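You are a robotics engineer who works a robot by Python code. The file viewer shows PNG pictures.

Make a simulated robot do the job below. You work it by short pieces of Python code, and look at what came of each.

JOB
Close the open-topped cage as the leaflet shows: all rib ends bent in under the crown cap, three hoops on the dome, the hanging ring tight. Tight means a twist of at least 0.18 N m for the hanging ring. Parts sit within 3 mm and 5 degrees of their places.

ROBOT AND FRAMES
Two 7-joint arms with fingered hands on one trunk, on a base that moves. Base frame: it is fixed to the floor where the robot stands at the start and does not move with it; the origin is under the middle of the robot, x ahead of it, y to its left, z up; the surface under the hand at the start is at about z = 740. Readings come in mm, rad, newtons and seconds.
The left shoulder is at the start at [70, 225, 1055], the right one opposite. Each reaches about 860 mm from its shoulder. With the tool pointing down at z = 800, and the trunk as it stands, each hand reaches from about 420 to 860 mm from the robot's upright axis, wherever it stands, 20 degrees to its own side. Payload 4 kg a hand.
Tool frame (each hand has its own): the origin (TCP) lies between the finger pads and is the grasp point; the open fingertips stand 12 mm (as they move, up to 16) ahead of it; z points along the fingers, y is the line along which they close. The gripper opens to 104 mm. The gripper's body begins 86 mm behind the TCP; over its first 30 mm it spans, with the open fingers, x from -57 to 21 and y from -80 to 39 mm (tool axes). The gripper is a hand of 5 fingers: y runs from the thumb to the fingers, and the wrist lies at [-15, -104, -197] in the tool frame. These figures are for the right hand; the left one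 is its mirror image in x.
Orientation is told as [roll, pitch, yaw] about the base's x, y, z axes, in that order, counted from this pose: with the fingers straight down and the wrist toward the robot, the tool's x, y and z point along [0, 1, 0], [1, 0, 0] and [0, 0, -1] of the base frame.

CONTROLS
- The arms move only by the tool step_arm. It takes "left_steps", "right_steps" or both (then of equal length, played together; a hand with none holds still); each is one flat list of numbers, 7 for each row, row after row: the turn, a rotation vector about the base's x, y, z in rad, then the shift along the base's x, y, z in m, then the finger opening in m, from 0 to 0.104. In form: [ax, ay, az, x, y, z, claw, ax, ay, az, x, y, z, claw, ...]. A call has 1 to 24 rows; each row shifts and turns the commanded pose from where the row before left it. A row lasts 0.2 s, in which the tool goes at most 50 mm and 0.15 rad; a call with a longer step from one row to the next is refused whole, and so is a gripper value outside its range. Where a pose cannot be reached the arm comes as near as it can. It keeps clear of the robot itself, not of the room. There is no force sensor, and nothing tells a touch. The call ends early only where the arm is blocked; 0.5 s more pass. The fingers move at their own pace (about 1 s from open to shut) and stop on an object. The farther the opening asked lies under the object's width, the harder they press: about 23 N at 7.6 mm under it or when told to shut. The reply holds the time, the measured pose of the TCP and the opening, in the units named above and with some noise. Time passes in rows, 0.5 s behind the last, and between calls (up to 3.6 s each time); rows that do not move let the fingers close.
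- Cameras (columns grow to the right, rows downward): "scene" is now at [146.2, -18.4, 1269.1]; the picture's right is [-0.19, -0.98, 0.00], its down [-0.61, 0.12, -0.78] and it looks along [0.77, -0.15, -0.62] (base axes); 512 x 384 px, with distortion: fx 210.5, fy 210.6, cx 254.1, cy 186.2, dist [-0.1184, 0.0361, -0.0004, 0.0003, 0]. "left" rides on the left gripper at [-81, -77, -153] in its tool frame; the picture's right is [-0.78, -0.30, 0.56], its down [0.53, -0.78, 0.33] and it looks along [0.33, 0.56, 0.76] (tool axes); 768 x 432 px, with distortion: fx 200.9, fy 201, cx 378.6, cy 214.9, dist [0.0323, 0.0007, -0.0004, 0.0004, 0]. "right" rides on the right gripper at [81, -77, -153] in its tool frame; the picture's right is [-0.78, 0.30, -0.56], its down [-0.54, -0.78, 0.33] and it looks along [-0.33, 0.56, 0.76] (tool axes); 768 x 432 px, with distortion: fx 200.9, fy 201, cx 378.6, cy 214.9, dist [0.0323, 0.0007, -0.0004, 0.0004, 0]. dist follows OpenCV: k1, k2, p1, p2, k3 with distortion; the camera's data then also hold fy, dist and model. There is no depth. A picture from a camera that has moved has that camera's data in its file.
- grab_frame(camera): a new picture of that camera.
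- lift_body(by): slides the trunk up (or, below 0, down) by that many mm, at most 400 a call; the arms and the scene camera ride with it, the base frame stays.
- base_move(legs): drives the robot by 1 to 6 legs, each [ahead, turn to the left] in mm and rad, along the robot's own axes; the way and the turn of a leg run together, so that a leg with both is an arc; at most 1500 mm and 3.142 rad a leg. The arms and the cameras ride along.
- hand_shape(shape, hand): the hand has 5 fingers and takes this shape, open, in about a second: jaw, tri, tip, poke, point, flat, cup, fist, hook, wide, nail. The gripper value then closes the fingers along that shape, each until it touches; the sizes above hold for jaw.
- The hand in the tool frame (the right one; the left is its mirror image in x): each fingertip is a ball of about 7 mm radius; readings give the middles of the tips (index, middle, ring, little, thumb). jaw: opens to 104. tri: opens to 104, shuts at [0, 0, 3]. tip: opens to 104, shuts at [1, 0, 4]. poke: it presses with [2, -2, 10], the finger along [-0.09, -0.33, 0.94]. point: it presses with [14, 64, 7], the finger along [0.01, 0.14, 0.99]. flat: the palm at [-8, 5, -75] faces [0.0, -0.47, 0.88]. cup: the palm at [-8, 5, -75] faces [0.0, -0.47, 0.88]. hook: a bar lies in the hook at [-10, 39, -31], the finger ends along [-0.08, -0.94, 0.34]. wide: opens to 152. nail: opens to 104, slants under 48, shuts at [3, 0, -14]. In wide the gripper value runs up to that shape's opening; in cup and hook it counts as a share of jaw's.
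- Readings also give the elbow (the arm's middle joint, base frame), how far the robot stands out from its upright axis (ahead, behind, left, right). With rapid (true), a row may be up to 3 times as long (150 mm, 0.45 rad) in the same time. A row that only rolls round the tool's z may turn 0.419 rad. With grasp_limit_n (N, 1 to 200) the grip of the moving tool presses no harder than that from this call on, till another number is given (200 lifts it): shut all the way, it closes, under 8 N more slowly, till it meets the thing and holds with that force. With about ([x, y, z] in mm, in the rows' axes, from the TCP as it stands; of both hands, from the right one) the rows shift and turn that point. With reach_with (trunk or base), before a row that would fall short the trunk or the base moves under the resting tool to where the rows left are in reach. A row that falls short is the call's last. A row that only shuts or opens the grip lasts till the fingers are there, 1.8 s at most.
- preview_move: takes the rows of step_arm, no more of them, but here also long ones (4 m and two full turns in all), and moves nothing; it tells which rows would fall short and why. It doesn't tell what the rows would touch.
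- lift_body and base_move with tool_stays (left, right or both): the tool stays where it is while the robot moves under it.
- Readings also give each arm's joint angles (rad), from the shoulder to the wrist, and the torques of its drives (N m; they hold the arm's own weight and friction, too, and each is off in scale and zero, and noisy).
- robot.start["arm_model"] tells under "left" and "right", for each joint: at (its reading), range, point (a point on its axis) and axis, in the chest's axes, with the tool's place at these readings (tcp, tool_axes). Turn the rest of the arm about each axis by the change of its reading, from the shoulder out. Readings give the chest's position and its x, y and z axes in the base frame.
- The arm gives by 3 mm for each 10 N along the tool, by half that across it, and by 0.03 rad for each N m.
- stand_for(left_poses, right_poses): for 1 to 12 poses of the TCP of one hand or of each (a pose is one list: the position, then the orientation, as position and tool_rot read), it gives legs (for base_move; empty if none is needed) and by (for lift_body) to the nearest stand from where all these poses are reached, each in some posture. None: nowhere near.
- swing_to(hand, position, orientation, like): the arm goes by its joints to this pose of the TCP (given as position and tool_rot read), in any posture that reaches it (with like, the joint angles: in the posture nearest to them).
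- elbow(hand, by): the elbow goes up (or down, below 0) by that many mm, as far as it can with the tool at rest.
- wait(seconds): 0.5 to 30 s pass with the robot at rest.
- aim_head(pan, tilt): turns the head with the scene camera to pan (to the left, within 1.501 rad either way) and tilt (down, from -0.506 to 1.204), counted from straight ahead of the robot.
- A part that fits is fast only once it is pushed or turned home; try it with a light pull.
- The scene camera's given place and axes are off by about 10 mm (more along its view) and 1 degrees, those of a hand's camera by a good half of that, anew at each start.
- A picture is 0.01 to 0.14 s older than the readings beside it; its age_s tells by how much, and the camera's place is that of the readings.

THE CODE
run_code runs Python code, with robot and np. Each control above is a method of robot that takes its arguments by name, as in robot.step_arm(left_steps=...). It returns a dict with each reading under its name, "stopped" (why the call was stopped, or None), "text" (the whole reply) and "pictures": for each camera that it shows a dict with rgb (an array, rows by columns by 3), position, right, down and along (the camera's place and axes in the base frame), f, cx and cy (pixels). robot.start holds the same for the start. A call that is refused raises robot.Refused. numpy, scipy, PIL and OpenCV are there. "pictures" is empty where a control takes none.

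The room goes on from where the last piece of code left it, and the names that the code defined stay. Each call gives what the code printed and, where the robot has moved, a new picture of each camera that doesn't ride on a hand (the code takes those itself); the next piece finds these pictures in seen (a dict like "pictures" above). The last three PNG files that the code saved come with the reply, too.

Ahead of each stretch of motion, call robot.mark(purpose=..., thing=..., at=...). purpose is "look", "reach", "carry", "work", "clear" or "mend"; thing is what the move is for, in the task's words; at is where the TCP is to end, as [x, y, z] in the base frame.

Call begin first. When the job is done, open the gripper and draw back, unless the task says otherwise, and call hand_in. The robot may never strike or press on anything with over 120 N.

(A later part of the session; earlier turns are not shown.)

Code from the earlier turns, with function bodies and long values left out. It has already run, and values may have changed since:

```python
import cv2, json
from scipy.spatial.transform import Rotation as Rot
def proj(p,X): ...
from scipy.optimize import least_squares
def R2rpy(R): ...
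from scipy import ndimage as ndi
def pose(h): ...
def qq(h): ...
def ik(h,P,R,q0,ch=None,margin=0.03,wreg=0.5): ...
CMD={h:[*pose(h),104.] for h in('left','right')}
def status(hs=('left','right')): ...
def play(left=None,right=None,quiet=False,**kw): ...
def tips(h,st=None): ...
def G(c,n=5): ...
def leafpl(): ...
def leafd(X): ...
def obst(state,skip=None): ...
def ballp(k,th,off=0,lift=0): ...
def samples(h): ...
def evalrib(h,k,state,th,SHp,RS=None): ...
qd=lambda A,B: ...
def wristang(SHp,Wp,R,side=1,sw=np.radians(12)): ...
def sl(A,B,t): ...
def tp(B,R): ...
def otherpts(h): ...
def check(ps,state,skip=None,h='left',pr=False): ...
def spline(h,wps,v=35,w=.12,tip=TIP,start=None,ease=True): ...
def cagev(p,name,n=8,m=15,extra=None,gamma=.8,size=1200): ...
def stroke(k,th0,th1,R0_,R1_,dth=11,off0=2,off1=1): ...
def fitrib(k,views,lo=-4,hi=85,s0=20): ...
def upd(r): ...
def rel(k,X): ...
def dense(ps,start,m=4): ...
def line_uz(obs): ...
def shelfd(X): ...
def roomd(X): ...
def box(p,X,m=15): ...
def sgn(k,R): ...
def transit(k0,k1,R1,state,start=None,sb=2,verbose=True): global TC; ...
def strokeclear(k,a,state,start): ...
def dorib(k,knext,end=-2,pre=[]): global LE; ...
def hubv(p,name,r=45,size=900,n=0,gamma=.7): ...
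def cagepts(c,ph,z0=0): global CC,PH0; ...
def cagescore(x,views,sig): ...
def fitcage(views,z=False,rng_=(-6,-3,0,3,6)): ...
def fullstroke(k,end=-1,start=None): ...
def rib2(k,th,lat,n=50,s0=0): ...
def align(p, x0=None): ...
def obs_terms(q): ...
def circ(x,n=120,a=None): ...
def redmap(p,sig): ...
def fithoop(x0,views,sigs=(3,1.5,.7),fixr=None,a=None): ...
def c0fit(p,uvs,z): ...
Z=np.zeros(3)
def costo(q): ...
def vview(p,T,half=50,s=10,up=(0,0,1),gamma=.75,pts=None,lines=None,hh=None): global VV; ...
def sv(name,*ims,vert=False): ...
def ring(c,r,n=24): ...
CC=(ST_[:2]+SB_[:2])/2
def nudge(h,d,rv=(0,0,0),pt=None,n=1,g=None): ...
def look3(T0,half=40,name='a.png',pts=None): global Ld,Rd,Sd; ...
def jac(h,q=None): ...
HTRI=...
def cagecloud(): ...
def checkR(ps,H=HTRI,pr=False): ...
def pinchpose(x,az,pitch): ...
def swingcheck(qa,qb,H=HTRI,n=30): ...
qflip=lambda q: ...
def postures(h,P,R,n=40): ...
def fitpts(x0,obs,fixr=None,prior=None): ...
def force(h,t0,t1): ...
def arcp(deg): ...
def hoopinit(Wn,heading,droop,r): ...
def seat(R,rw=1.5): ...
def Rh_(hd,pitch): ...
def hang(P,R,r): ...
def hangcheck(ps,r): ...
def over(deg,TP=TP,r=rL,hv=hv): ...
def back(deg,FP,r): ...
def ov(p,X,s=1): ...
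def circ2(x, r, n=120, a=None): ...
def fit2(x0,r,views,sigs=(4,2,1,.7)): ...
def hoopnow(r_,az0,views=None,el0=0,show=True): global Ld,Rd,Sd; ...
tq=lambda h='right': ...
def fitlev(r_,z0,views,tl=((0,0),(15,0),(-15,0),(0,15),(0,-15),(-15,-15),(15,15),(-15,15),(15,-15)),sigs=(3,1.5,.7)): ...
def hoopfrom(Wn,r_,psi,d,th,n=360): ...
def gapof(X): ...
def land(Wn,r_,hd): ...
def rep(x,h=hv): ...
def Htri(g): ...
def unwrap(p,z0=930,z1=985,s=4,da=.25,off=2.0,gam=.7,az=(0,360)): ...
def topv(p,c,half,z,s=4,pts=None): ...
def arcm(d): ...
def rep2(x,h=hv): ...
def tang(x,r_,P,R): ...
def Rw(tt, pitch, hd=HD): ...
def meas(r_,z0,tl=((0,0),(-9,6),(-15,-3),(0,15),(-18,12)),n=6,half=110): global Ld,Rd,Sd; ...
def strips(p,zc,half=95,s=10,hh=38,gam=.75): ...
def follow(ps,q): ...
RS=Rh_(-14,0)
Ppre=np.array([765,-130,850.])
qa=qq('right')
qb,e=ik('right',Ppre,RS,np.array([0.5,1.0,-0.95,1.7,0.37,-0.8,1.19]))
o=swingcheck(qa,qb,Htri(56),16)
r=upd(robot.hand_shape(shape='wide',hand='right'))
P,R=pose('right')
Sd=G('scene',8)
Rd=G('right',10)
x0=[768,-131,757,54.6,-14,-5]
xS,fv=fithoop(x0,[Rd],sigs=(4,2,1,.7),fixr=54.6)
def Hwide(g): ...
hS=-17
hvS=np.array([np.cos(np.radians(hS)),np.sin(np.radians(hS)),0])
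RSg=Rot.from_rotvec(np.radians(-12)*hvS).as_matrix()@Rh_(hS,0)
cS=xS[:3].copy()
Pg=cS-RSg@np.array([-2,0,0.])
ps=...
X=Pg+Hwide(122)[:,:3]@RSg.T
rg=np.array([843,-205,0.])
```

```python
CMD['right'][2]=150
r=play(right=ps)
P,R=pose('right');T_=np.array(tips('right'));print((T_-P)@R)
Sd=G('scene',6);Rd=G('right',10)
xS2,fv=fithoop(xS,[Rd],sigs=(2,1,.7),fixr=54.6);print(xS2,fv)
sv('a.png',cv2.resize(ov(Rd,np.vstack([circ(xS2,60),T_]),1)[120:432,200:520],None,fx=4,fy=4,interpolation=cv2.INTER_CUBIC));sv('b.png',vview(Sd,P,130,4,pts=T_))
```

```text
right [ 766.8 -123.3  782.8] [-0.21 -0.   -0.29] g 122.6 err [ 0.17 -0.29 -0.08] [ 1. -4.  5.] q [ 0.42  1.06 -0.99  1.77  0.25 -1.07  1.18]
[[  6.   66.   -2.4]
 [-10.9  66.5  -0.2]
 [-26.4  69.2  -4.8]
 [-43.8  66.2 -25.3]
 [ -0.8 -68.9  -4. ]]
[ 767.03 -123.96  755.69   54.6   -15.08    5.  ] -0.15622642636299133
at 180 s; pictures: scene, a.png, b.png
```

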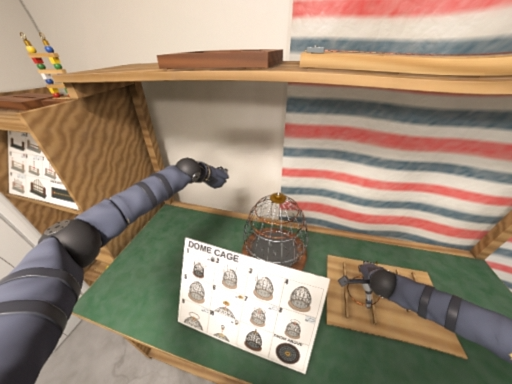

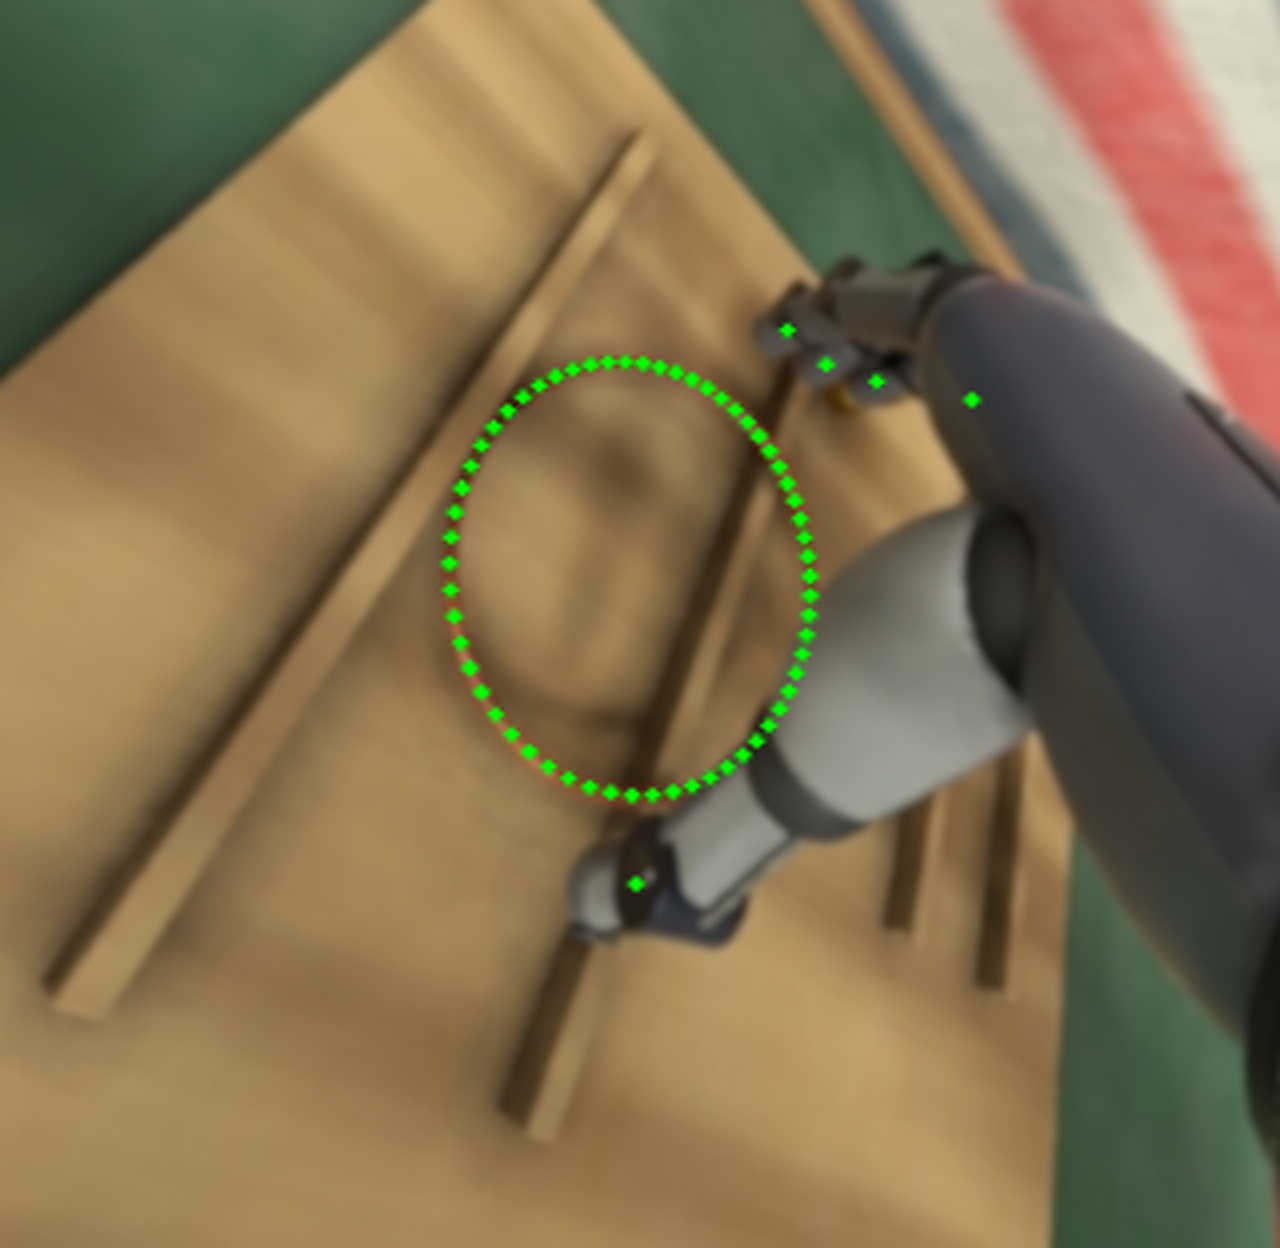

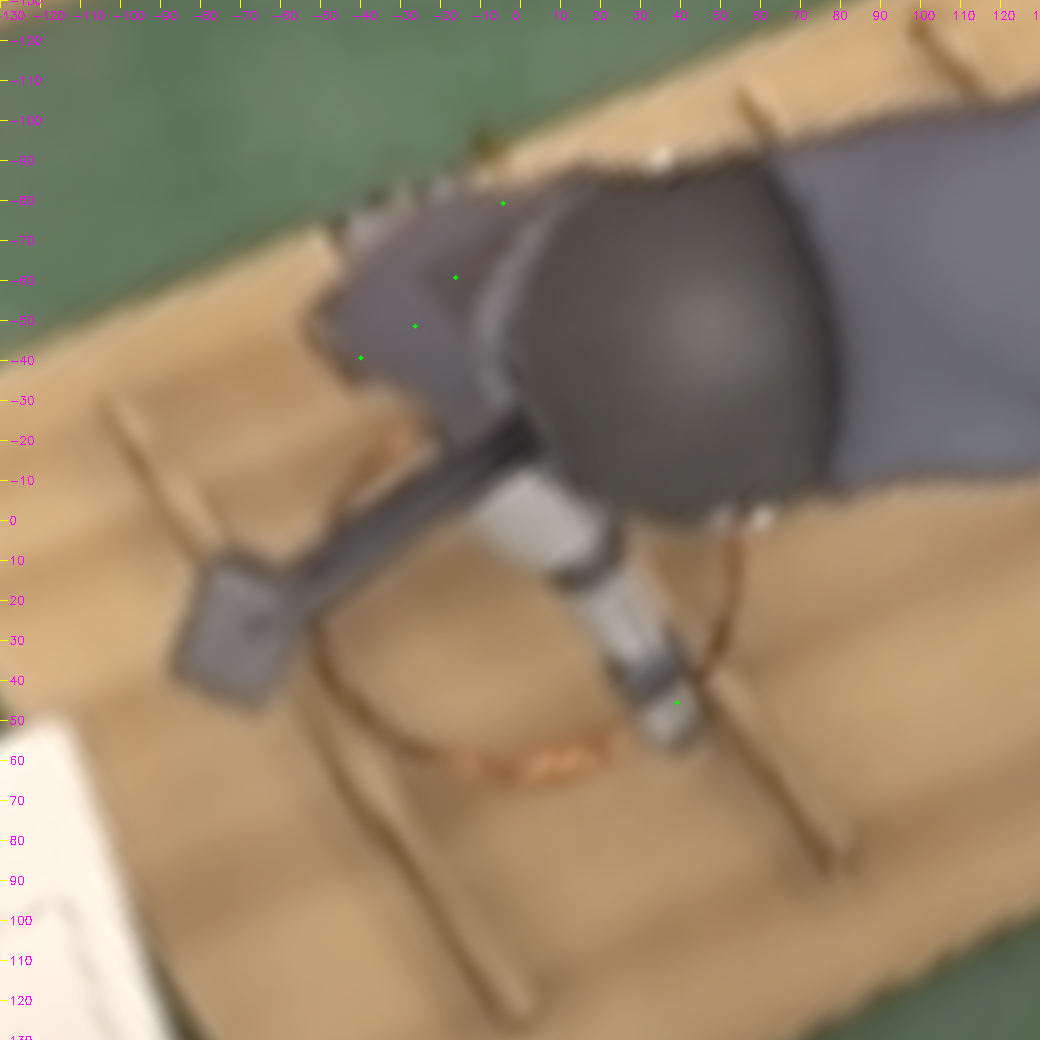

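```python
RSg2=Rot.from_rotvec(np.radians(-12)*hvS).as_matrix()@Rh_(hS,1.0)
cS=np.array([766.5,-124.4,0]);Pg=cS-RSg2@np.array([-1.7,-1,0.]);Pg[2]=757.9;print(Pg)
t_a=tq().copy()
r=play(right=[(Pg+[0,0,10],RSg2,122),(Pg+[0,0,2],RSg2,122),(Pg,RSg2,122)],grasp_limit_n=6)
print(force('right',t_a,tq()))
P,R=pose('right');T_=np.array(tips('right'));print(T_)
Rd=G('right',8)
xS3,fv=fithoop(xS2,[Rd],sigs=(2,1,.7),fixr=54.6);print(xS3,fv)
sv('a.png',cv2.resize(Rd['rgb'][120:432,200:520],None,fx=4,fy=4,interpolation=cv2.INTER_CUBIC))
```

```text
[ 767.94 -123.1   757.9 ]
right [ 768.3 -123.3  757.9] [-0.21 -0.02 -0.29] g 122.1 err [ 0.36 -0.2   0.  ] [ 1. -2.  1.] q [ 0.39  1.01 -1.    1.7   0.18 -1.02  1.21]
[-2.46  0.36  2.96]
[[ 834.42 -137.09  759.18]
 [ 830.   -152.65  761.98]
 [ 827.22 -166.95  769.36]
 [ 820.24 -178.21  792.95]
 [ 702.27 -103.41  760.67]]
[ 766.51 -125.75  753.69   54.6   -14.8    -0.15] -0.13010641932487488
at 181 s; pictures: scene, a.png
```

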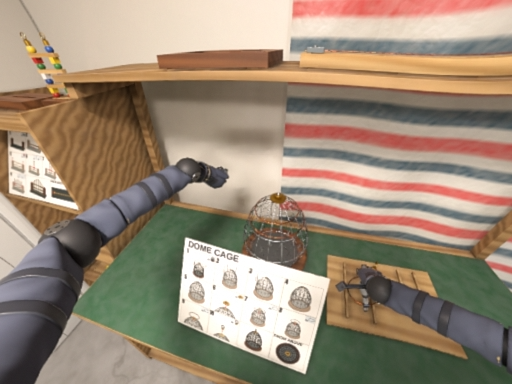

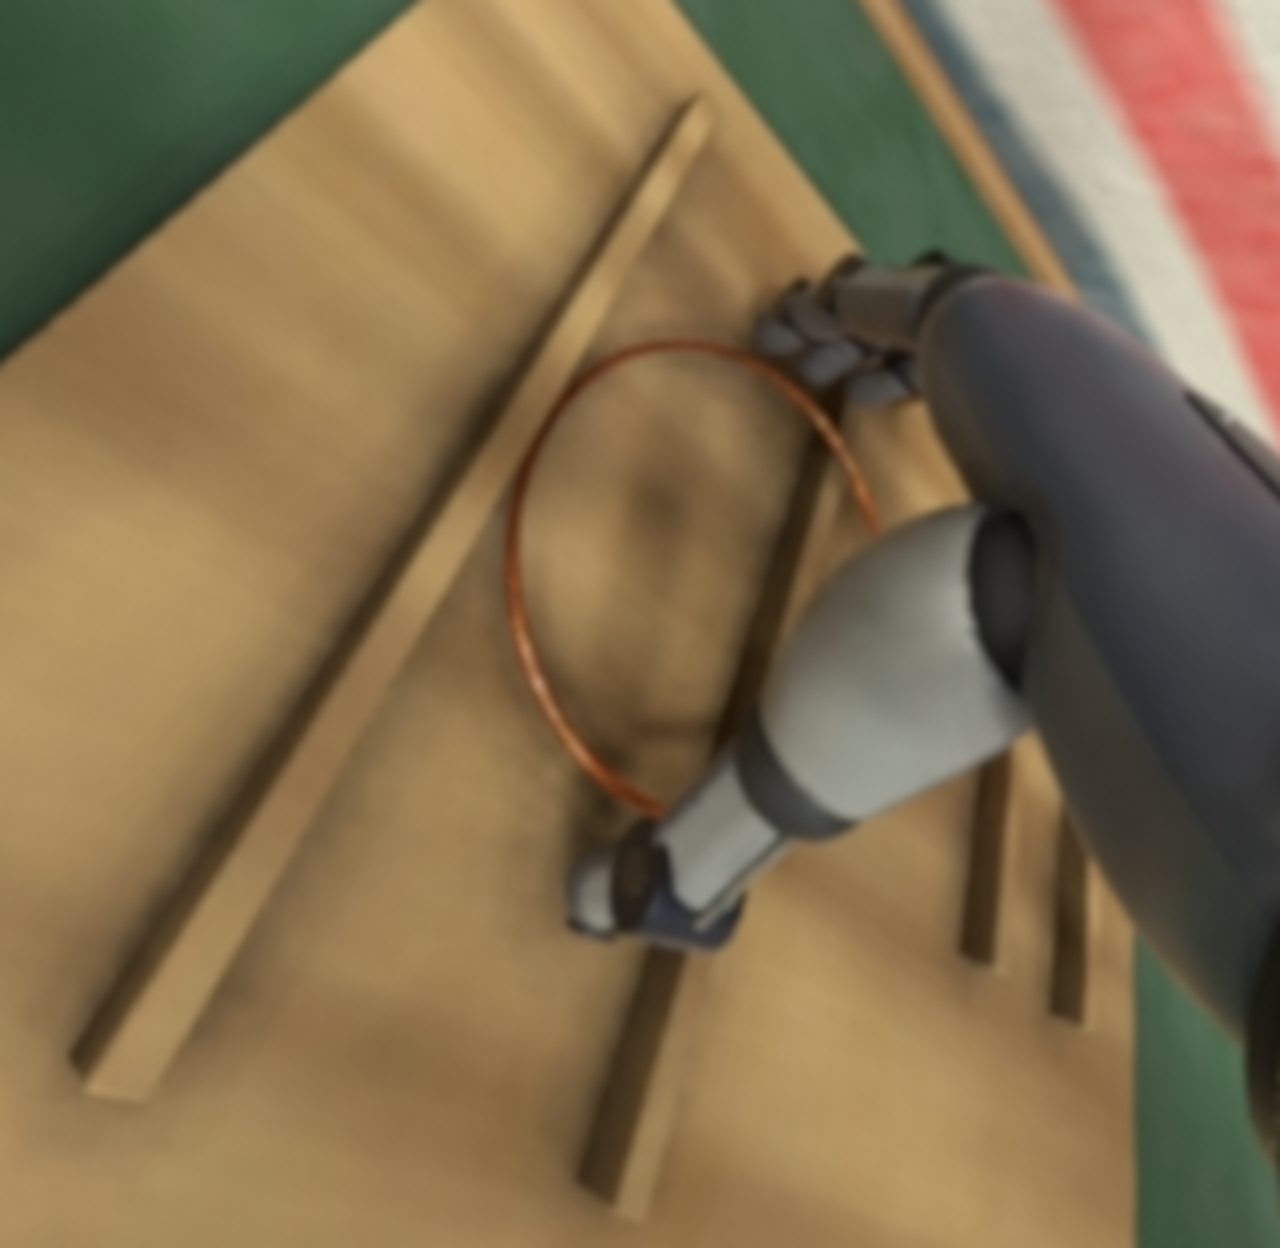

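```python
P,R,g=CMD['right']
r=play(right=[(P,R,116),(P,R,110),(P,R,105)],grasp_limit_n=6)
P,R=pose('right');T_=np.array(tips('right'));print(T_,(T_-P)@R)
Rd=G('right',8)
xS3,fv=fithoop(xS2,[Rd],sigs=(2,1,.7),fixr=54.6);print(xS3,fv)
sv('a.png',cv2.resize(Rd['rgb'][120:432,200:520],None,fx=4,fy=4,interpolation=cv2.INTER_CUBIC))
```

```text
right [ 769.3 -122.7  759.4] [-0.21 -0.02 -0.29] g 110.7 err [1.36 0.4  1.5 ] [-1. -5.  2.] q [ 0.39  1.02 -1.    1.7   0.18 -1.02  1.21]
[[ 830.12 -135.49  758.74]
 [ 827.13 -151.52  761.4 ]
 [ 819.11 -165.    766.69]
 [ 810.88 -174.78  788.39]
 [ 711.64 -105.89  756.95]] [[  5.5  61.9   0.9]
 [-10.9  63.7   1.7]
 [-26.9  60.   -0.4]
 [-42.9  55.4 -19.3]
 [ -0.2 -60.1   1.2]]
[ 769.36 -127.6   751.91   54.6   -16.04    3.72] -0.1203249990940094
at 183 s; pictures: scene, a.png
```

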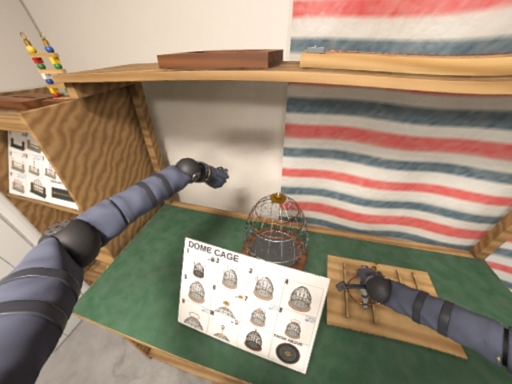

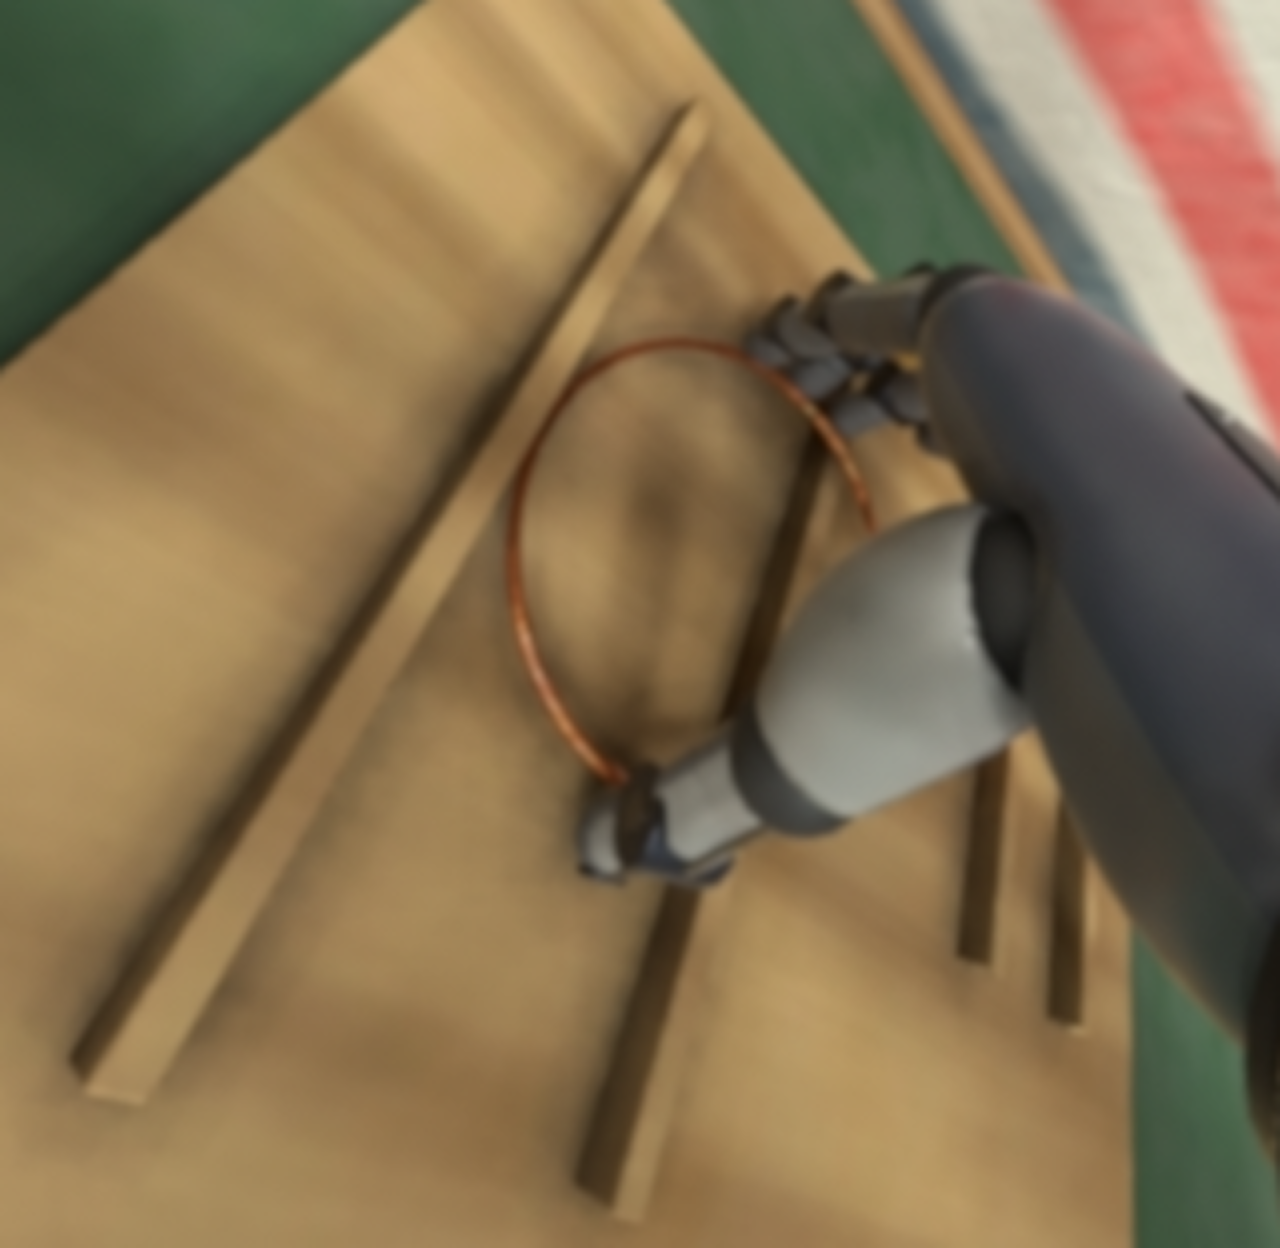

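```python
robot.mark(purpose='carry',thing='small hoop',at=[*CC,1027])
P,R,g=CMD['right']
ps=spline('right',[(P+[0,0,6],R,105),(P+[0,0,22],R,105),(P+[2,3,60],R,105)],tip=Z,v=16)
r=play(right=ps)
P,R=pose('right');T_=np.array(tips('right'));print((T_-P)@R)
Rd=G('right',10);Sd=G('scene',8);Ld=G('left',8)
def inhand(x):
    P,R=pose('right');n=Rot.from_rotvec([x[4]/100,x[5]/100,0]).apply([0,0,1]);c=R.T@(x[:3]-P);nt=R.T@n;print('centre in tool',c,'normal in tool',nt.round(3));return c,nt
x0=xS3.copy();x0[:3]+=[2,3,62]
for V in([Rd],[Rd,Ld],[Rd,Ld,Sd]):
    x,fv=fithoop(x0,V,sigs=(2,1,.7),fixr=54.6);print(x,fv);inhand(x)
sv('a.png',cv2.resize(Rd['rgb'][120:432,200:520],None,fx=3,fy=3,interpolation=cv2.INTER_CUBIC));sv('b.png',vview(Ld,P,90,5,pts=circ(x,40)),vview(Sd,P,90,5,pts=circ(x,40)))
```

```text
right [ 771.2 -120.4  818.7] [-0.21 -0.02 -0.29] g 105.8 err [ 1.26 -0.3   0.8 ] [ 2. -1.  0.] q [ 0.44  1.1  -0.95  1.86  0.29 -1.13  1.16]
[[  6.1  58.5   3.3]
 [-11.7  60.2   2.5]
 [-26.9  60.   -0.4]
 [-42.7  56.4 -18.8]
 [ -0.2 -60.1   1.2]]
[ 766.8  -118.17  750.47   54.6  -105.03  -44.81] -0.17519511282444
centre in tool [14.85 -6.01 66.5 ] normal in tool [ 0.59 -0.58 -0.56]
[ 765.65 -141.93  788.89   54.6    44.32  -48.68] -0.10647815465927124
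centre in tool [-15.61   0.39  33.75] normal in tool [-0.68 -0.3  -0.67]
[ 766.75 -116.98  780.91   54.6   -37.07  -46.22] -0.18222862482070923
centre in tool [ 9.69 -5.89 36.48] normal in tool [ 0.03 -0.5  -0.86]
at 185 s; pictures: scene, a.png, b.png
```

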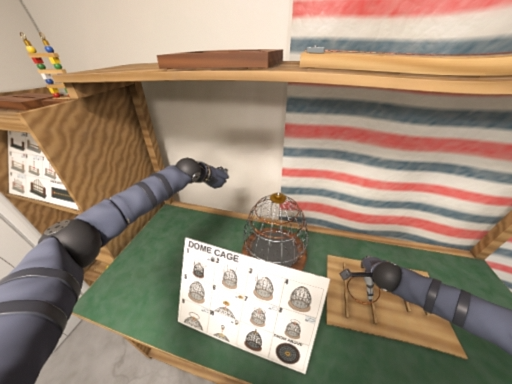

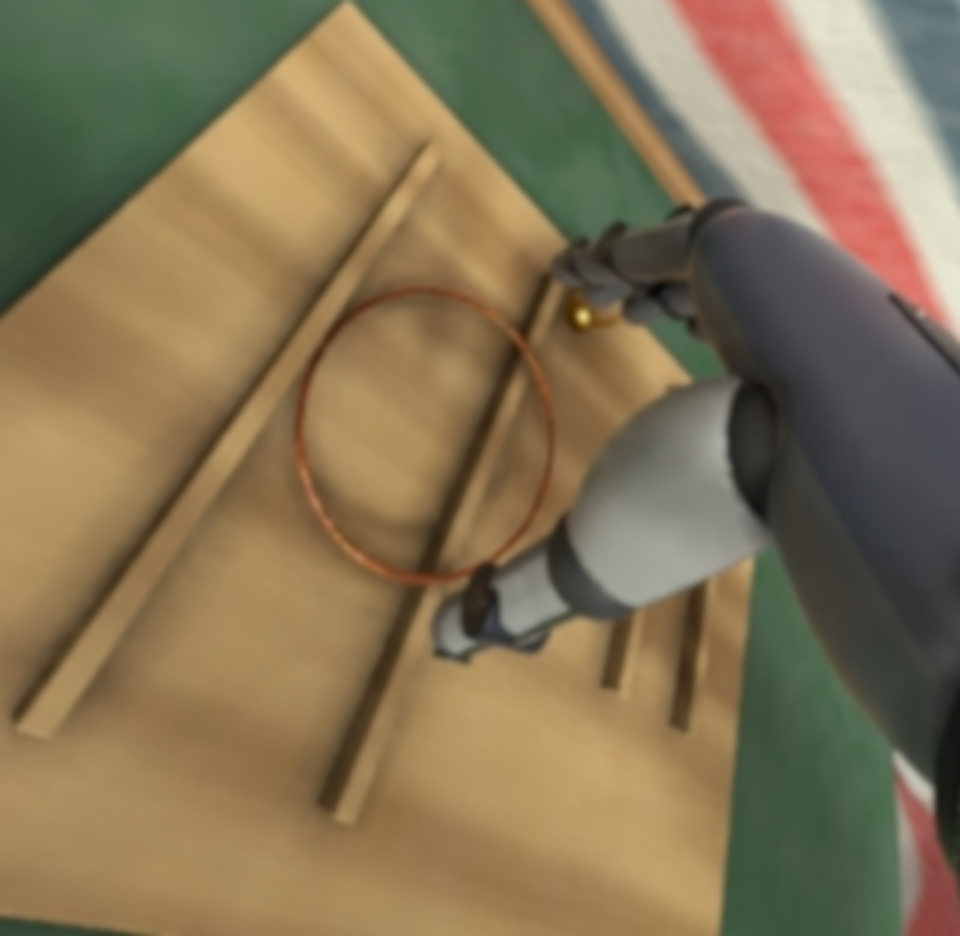

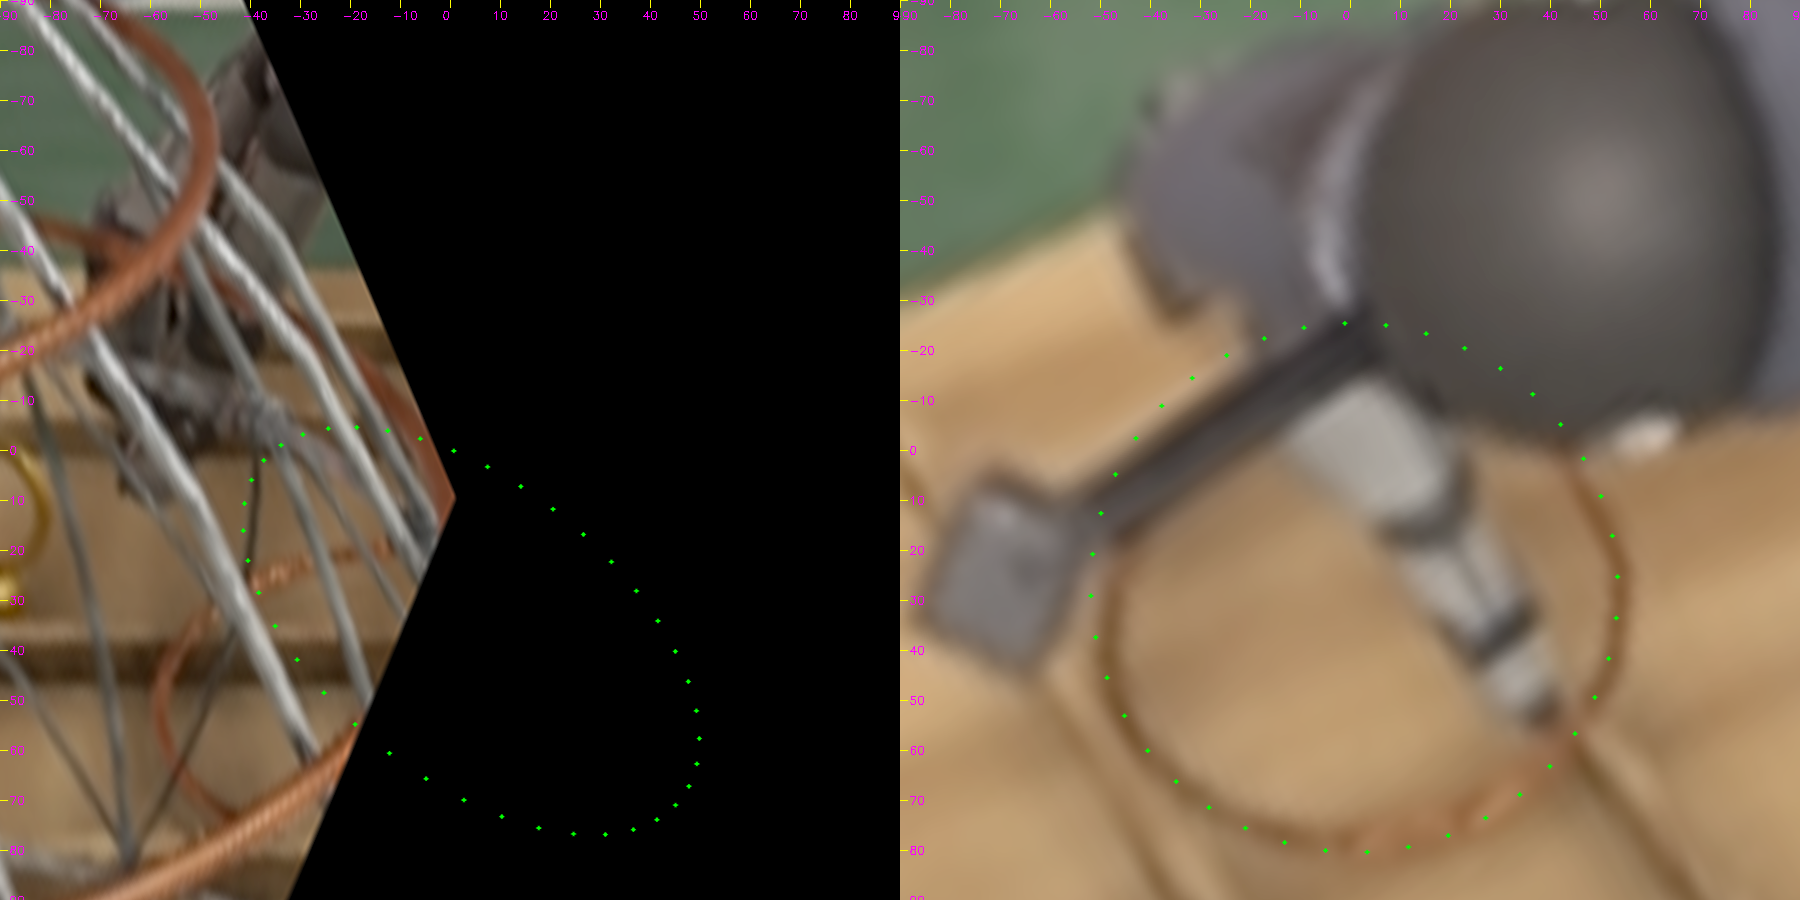

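```python
def ridge(p,x,a,w=4,chan=None):
    # sub-pixel wire centre along the normal, by darkness of the green+blue channels against the wood
    X=circ(x,a=a);X2=circ(x,a=np.asarray(a)+1);uv=proj(p,X);t=proj(p,X2)-uv;t/=np.linalg.norm(t,axis=1)[:,None];n=np.c_[-t[:,1],t[:,0]]
    im=p['rgb'].astype(float);m=(im[...,0]-im[...,1])/(im[...,0]+im[...,1]+10);s=np.linspace(-w,w,8*w+1);out=[];q=[]
    for u,nn,tt_ in zip(uv,n,t):
        v=np.mean([ndi.map_coordinates(m,[u[1]+s*nn[1]+k*tt_[1],u[0]+s*nn[0]+k*tt_[0]],order=3,prefilter=False) for k in(-1,0,1)],0)
        v=v-np.interp(s,[-w,w],[v[:3].mean(),v[-3:].mean()]);pk=v.max();ww=np.clip(v-.5*pk,0,None);out.append(u+nn*(ww@s)/ww.sum());q.append(pk)
    return np.array(out),np.array(q)
def refit(x,views,r_=None,qmin=.03,it=2,w=4):
    x=np.array(x,float)
    for _ in range(it):
        obs=[]
        for p,a in views:
            o,q=ridge(p,x,a,w);k=q>qmin;obs.append((p,np.asarray(a)[k],o[k]))
        def f(y):
            y=y.copy()
            if r_:y[3]=r_
            rs=[]
            for p,a,o in obs:
                uv=proj(p,circ(y,a=a));t=proj(p,circ(y,a=a+1))-uv;t/=np.linalg.norm(t,axis=1)[:,None];rs.append((o-uv)[:,0]*-t[:,1]+(o-uv)[:,1]*t[:,0])
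            return np.concatenate(rs)
        s=least_squares(f,x,loss='soft_l1',f_scale=.3);x=s.x
        if r_:x[3]=r_
    return x,np.sqrt(np.mean(s.fun**2)),len(s.fun)
Rd=G('right',14);Sd=G('scene',12)
A=np.arange(0,360,4.)
x,_=fithoop(xS2,[Rd],sigs=(3,1.5,.7),fixr=54.6);print(x)
print(refit(x,[(Rd,A)],54.6));xr,_,_=refit(x,[(Rd,A)],54.6)
print(Rd['position'])
sv('a.png',cv2.resize(ov(Rd,circ(xr,36),4)[760:1400,1100:1700],None,fx=1.6,fy=1.6,interpolation=cv2.INTER_CUBIC));sv('b.png',topv(Rd,[775,-140],110,757))
```

```text
[ 771.26 -125.49  756.44   54.6   -14.38    7.24]
(array([ 771.3 , -125.58,  756.35,   54.6 ,  -14.75,    6.58]), np.float64(0.21388414573184536), 90)
[727.68  16.75 951.95]
at 185 s; pictures: a.png, b.png
```

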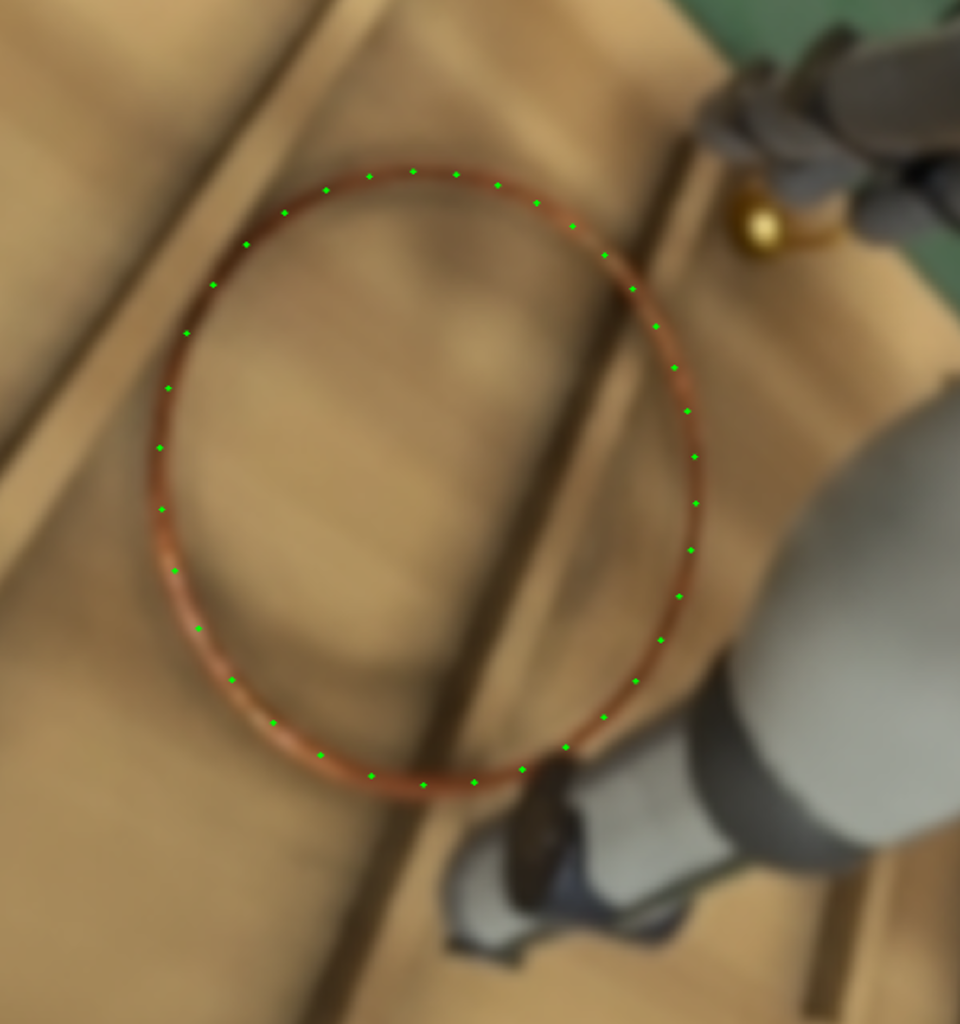

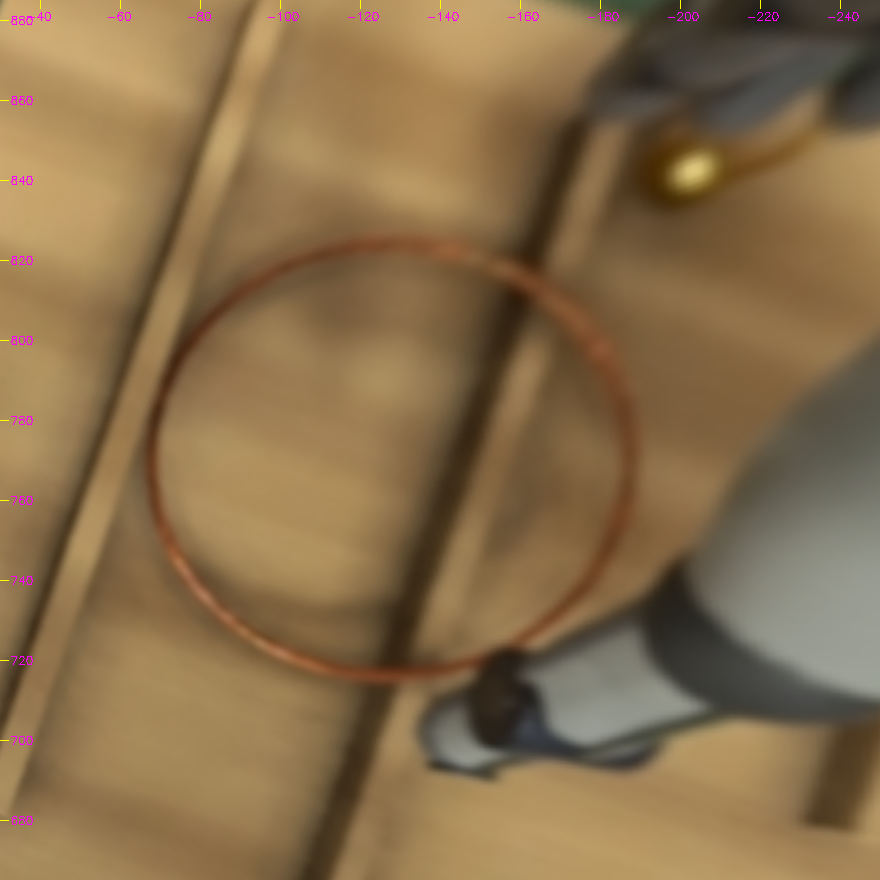

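```python
hS=-15.8;hvS=np.array([np.cos(np.radians(hS)),np.sin(np.radians(hS)),0]);RSg3=Rot.from_rotvec(np.radians(-1.5)*hvS).as_matrix()@Rh_(hS,0.8)
cS=np.array([770.8,-125.3,0]);Pg=cS-RSg3@np.array([-9.7,0,0.]);Pg[2]=0;Pg+=[-0.6,0,0];print(Pg)
bd=np.array([np.cos(np.radians(-19.9)),np.sin(np.radians(-19.9)),0]);br=np.array([bd[1],-bd[0],0])
Tt=np.array([[6,65.5,-2],[-10.9,66,0],[-26.5,68,-4.3],[-0.8,-68,-3.5]]);print('right of hoop centre',(Pg+Tt@RSg3.T-cS)@br)
robot.mark(purpose='mend',thing='small hoop',at=[Pg[0],Pg[1],757])
ps=spline('right',[(Pg+[0,0,785],RSg3,120),(Pg+[0,0,762],RSg3,120)],tip=Z,v=18,w=.1)
r=play(right=ps,grasp_limit_n=8);t_a=tq().copy()
for z in(757.5,754.5):
    r=play(right=[(Pg+[0,0,z],RSg3,120)]);print(z,tq()-t_a,force('right',t_a,tq()),np.array(tips('right'))[:,2])
Rd=G('right',8);P,R=pose('right');print((np.array(tips('right'))-cS)@br)
sv('a.png',cv2.resize(Rd['rgb'][120:432,200:520],None,fx=4,fy=4,interpolation=cv2.INTER_CUBIC))
```

```text
[ 772.84 -115.97    0.  ]
right of hoop centre [-20.21  -3.34  11.96  -3.87]
right [ 771.9 -115.3  760.4] [-0.03 -0.01 -0.27] g 116.2 err [-0.94  0.67 -1.6 ] [-1.  1.  1.] q [ 0.36  1.07 -0.97  1.69  0.29 -0.81  1.23]
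right [ 771.1 -115.1  757. ] [-0.03 -0.01 -0.27] g 116.3 err [-1.74  0.87 -0.5 ] [-2.  2.  3.] q [ 0.35  1.07 -0.97  1.68  0.28 -0.8   1.24]
757.5 [ 0.48  0.66 -0.06  0.09  0.03  0.02  0.09] [ 1.    0.36 -1.76] [758.39 758.69 762.8  782.76 759.52]
right [ 773.1 -116.6  754.6] [-0.03 -0.01 -0.27] g 116.3 err [ 0.26 -0.63  0.1 ] [-2.  2.  2.] q [ 0.35  1.06 -0.97  1.67  0.27 -0.79  1.24]
754.5 [ 0.23 -0.25 -0.41 -0.04  0.07  0.05  0.03] [-0.64 -0.21  0.84] [755.99 756.29 760.4  780.36 757.12]
[-19.58  -3.22  13.78  29.2   -4.15]
at 187 s; pictures: scene, a.png
```

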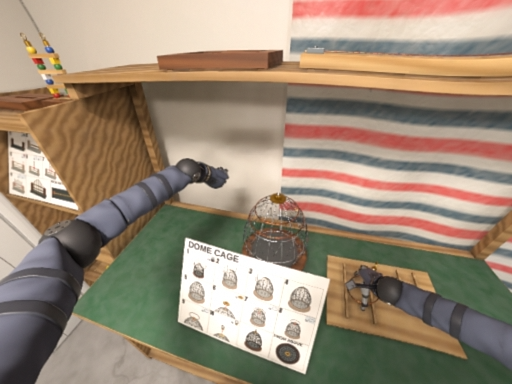

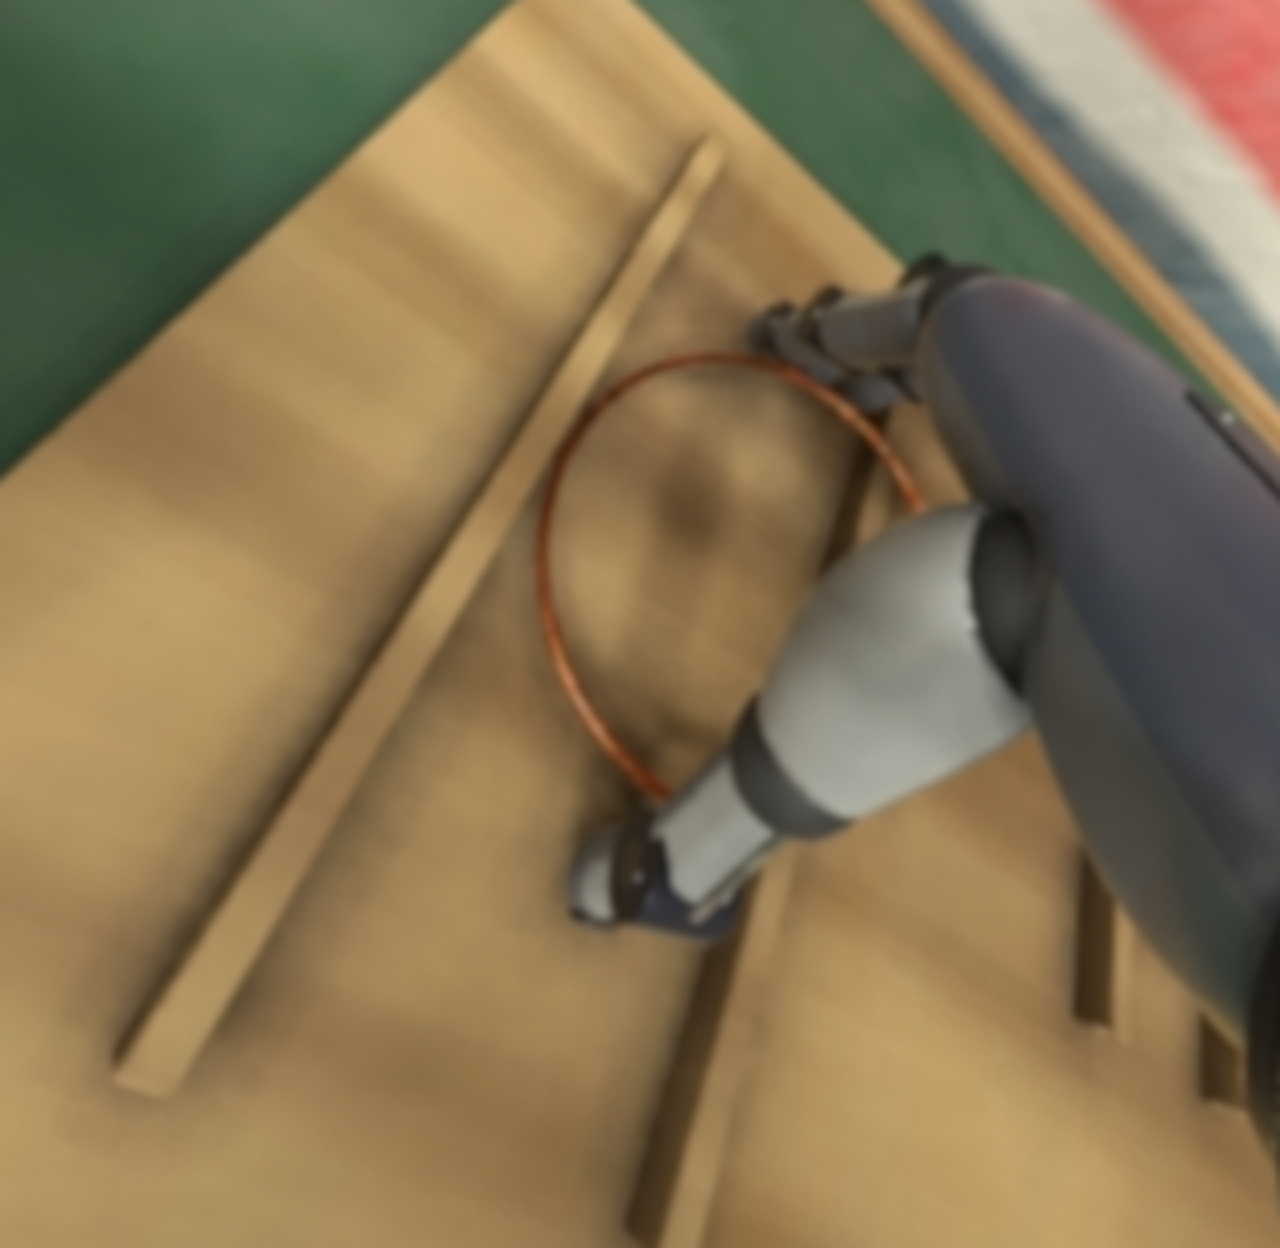

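```python
t_b=tq().copy()
r=play(right=[(Pg+[0,0,752.5],RSg3,120)]);print(tq()-t_b,force('right',t_a,tq()),np.array(tips('right'))[:,2])
P,R=pose('right');print((np.array(tips('right'))-P)@R)
```

```text
right [ 771.1 -115.7  753.4] [-0.03 -0.01 -0.27] g 116.3 err [-1.74  0.27  0.9 ] [-1. -1.  1.] q [ 0.35  1.06 -0.97  1.67  0.27 -0.79  1.24]
[-0.77 -0.2  -0.37 -0.19  0.13  0.01  0.03] [-0.37 -0.26  2.06] [754.94 755.2  759.28 779.2  755.78]
[[  5.7  66.2  -0.7]
 [-10.8  67.4  -0.5]
 [-28.   68.1  -4.1]
 [-43.6  62.5 -23.7]
 [  0.1 -67.5  -3.4]]
at 188 s; pictures: scene
```

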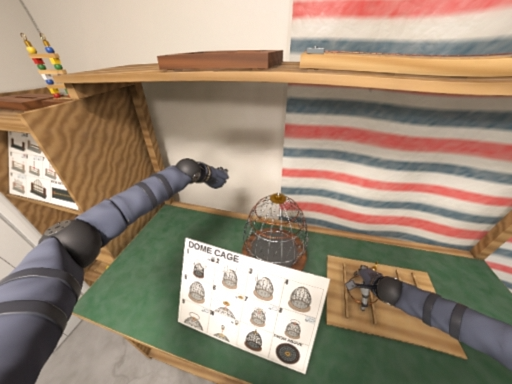

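```python
r=play(right=[(Pg+[0,0,753.6],RSg3,114),(Pg+[0,0,754.7],RSg3,109),(Pg+[0,0,755.2],RSg3,104),(Pg+[0,0,755.2],RSg3,104)],grasp_limit_n=8)
P,R=pose('right');T_=np.array(tips('right'));print(T_[:,2],(T_-P)@R,force('right',t_a,tq()))
Rd=G('right',6);sv('a.png',cv2.resize(Rd['rgb'][170:400,300:500],None,fx=4,fy=4,interpolation=cv2.INTER_CUBIC))
robot.mark(purpose='carry',thing='small hoop',at=[*CC,1027])
r=play(right=[(Pg+[0,0,759],RSg3,104),(Pg+[0,0,767],RSg3,104),(Pg+[0,0,782],RSg3,104)])
P,R=pose('right');T_=np.array(tips('right'));print((T_-P)@R)
Rd=G('right',10);sv('b.png',cv2.resize(Rd['rgb'][170:400,300:500],None,fx=4,fy=4,interpolation=cv2.INTER_CUBIC))
```

```text
right [ 773.6 -115.1  757.3] [-0.03 -0.02 -0.27] g 110.5 err [0.76 0.87 2.1 ] [-1. -4.  3.] q [ 0.35  1.06 -0.96  1.67  0.27 -0.79  1.24]
[753.46 758.62 758.44 775.88 755.88] [[  5.9  56.    4.7]
 [-11.6  62.1   0.1]
 [-28.9  60.3   0.7]
 [-42.6  54.5 -16.5]
 [  1.1 -60.4   0.3]] [1.89 0.46 1.13]
right [ 772.3 -116.9  783.7] [-0.03 -0.01 -0.27] g 97.5 err [-0.54 -0.93  1.7 ] [1. 1. 3.] q [ 0.37  1.11 -0.95  1.75  0.33 -0.84  1.22]
[[  6.4  54.5   4.6]
 [-11.7  61.2   3.1]
 [-26.9  58.9   1. ]
 [-42.5  56.4 -19.5]
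 [  0.3 -57.4   2.8]]
at 190 s; pictures: scene, a.png, b.png
```

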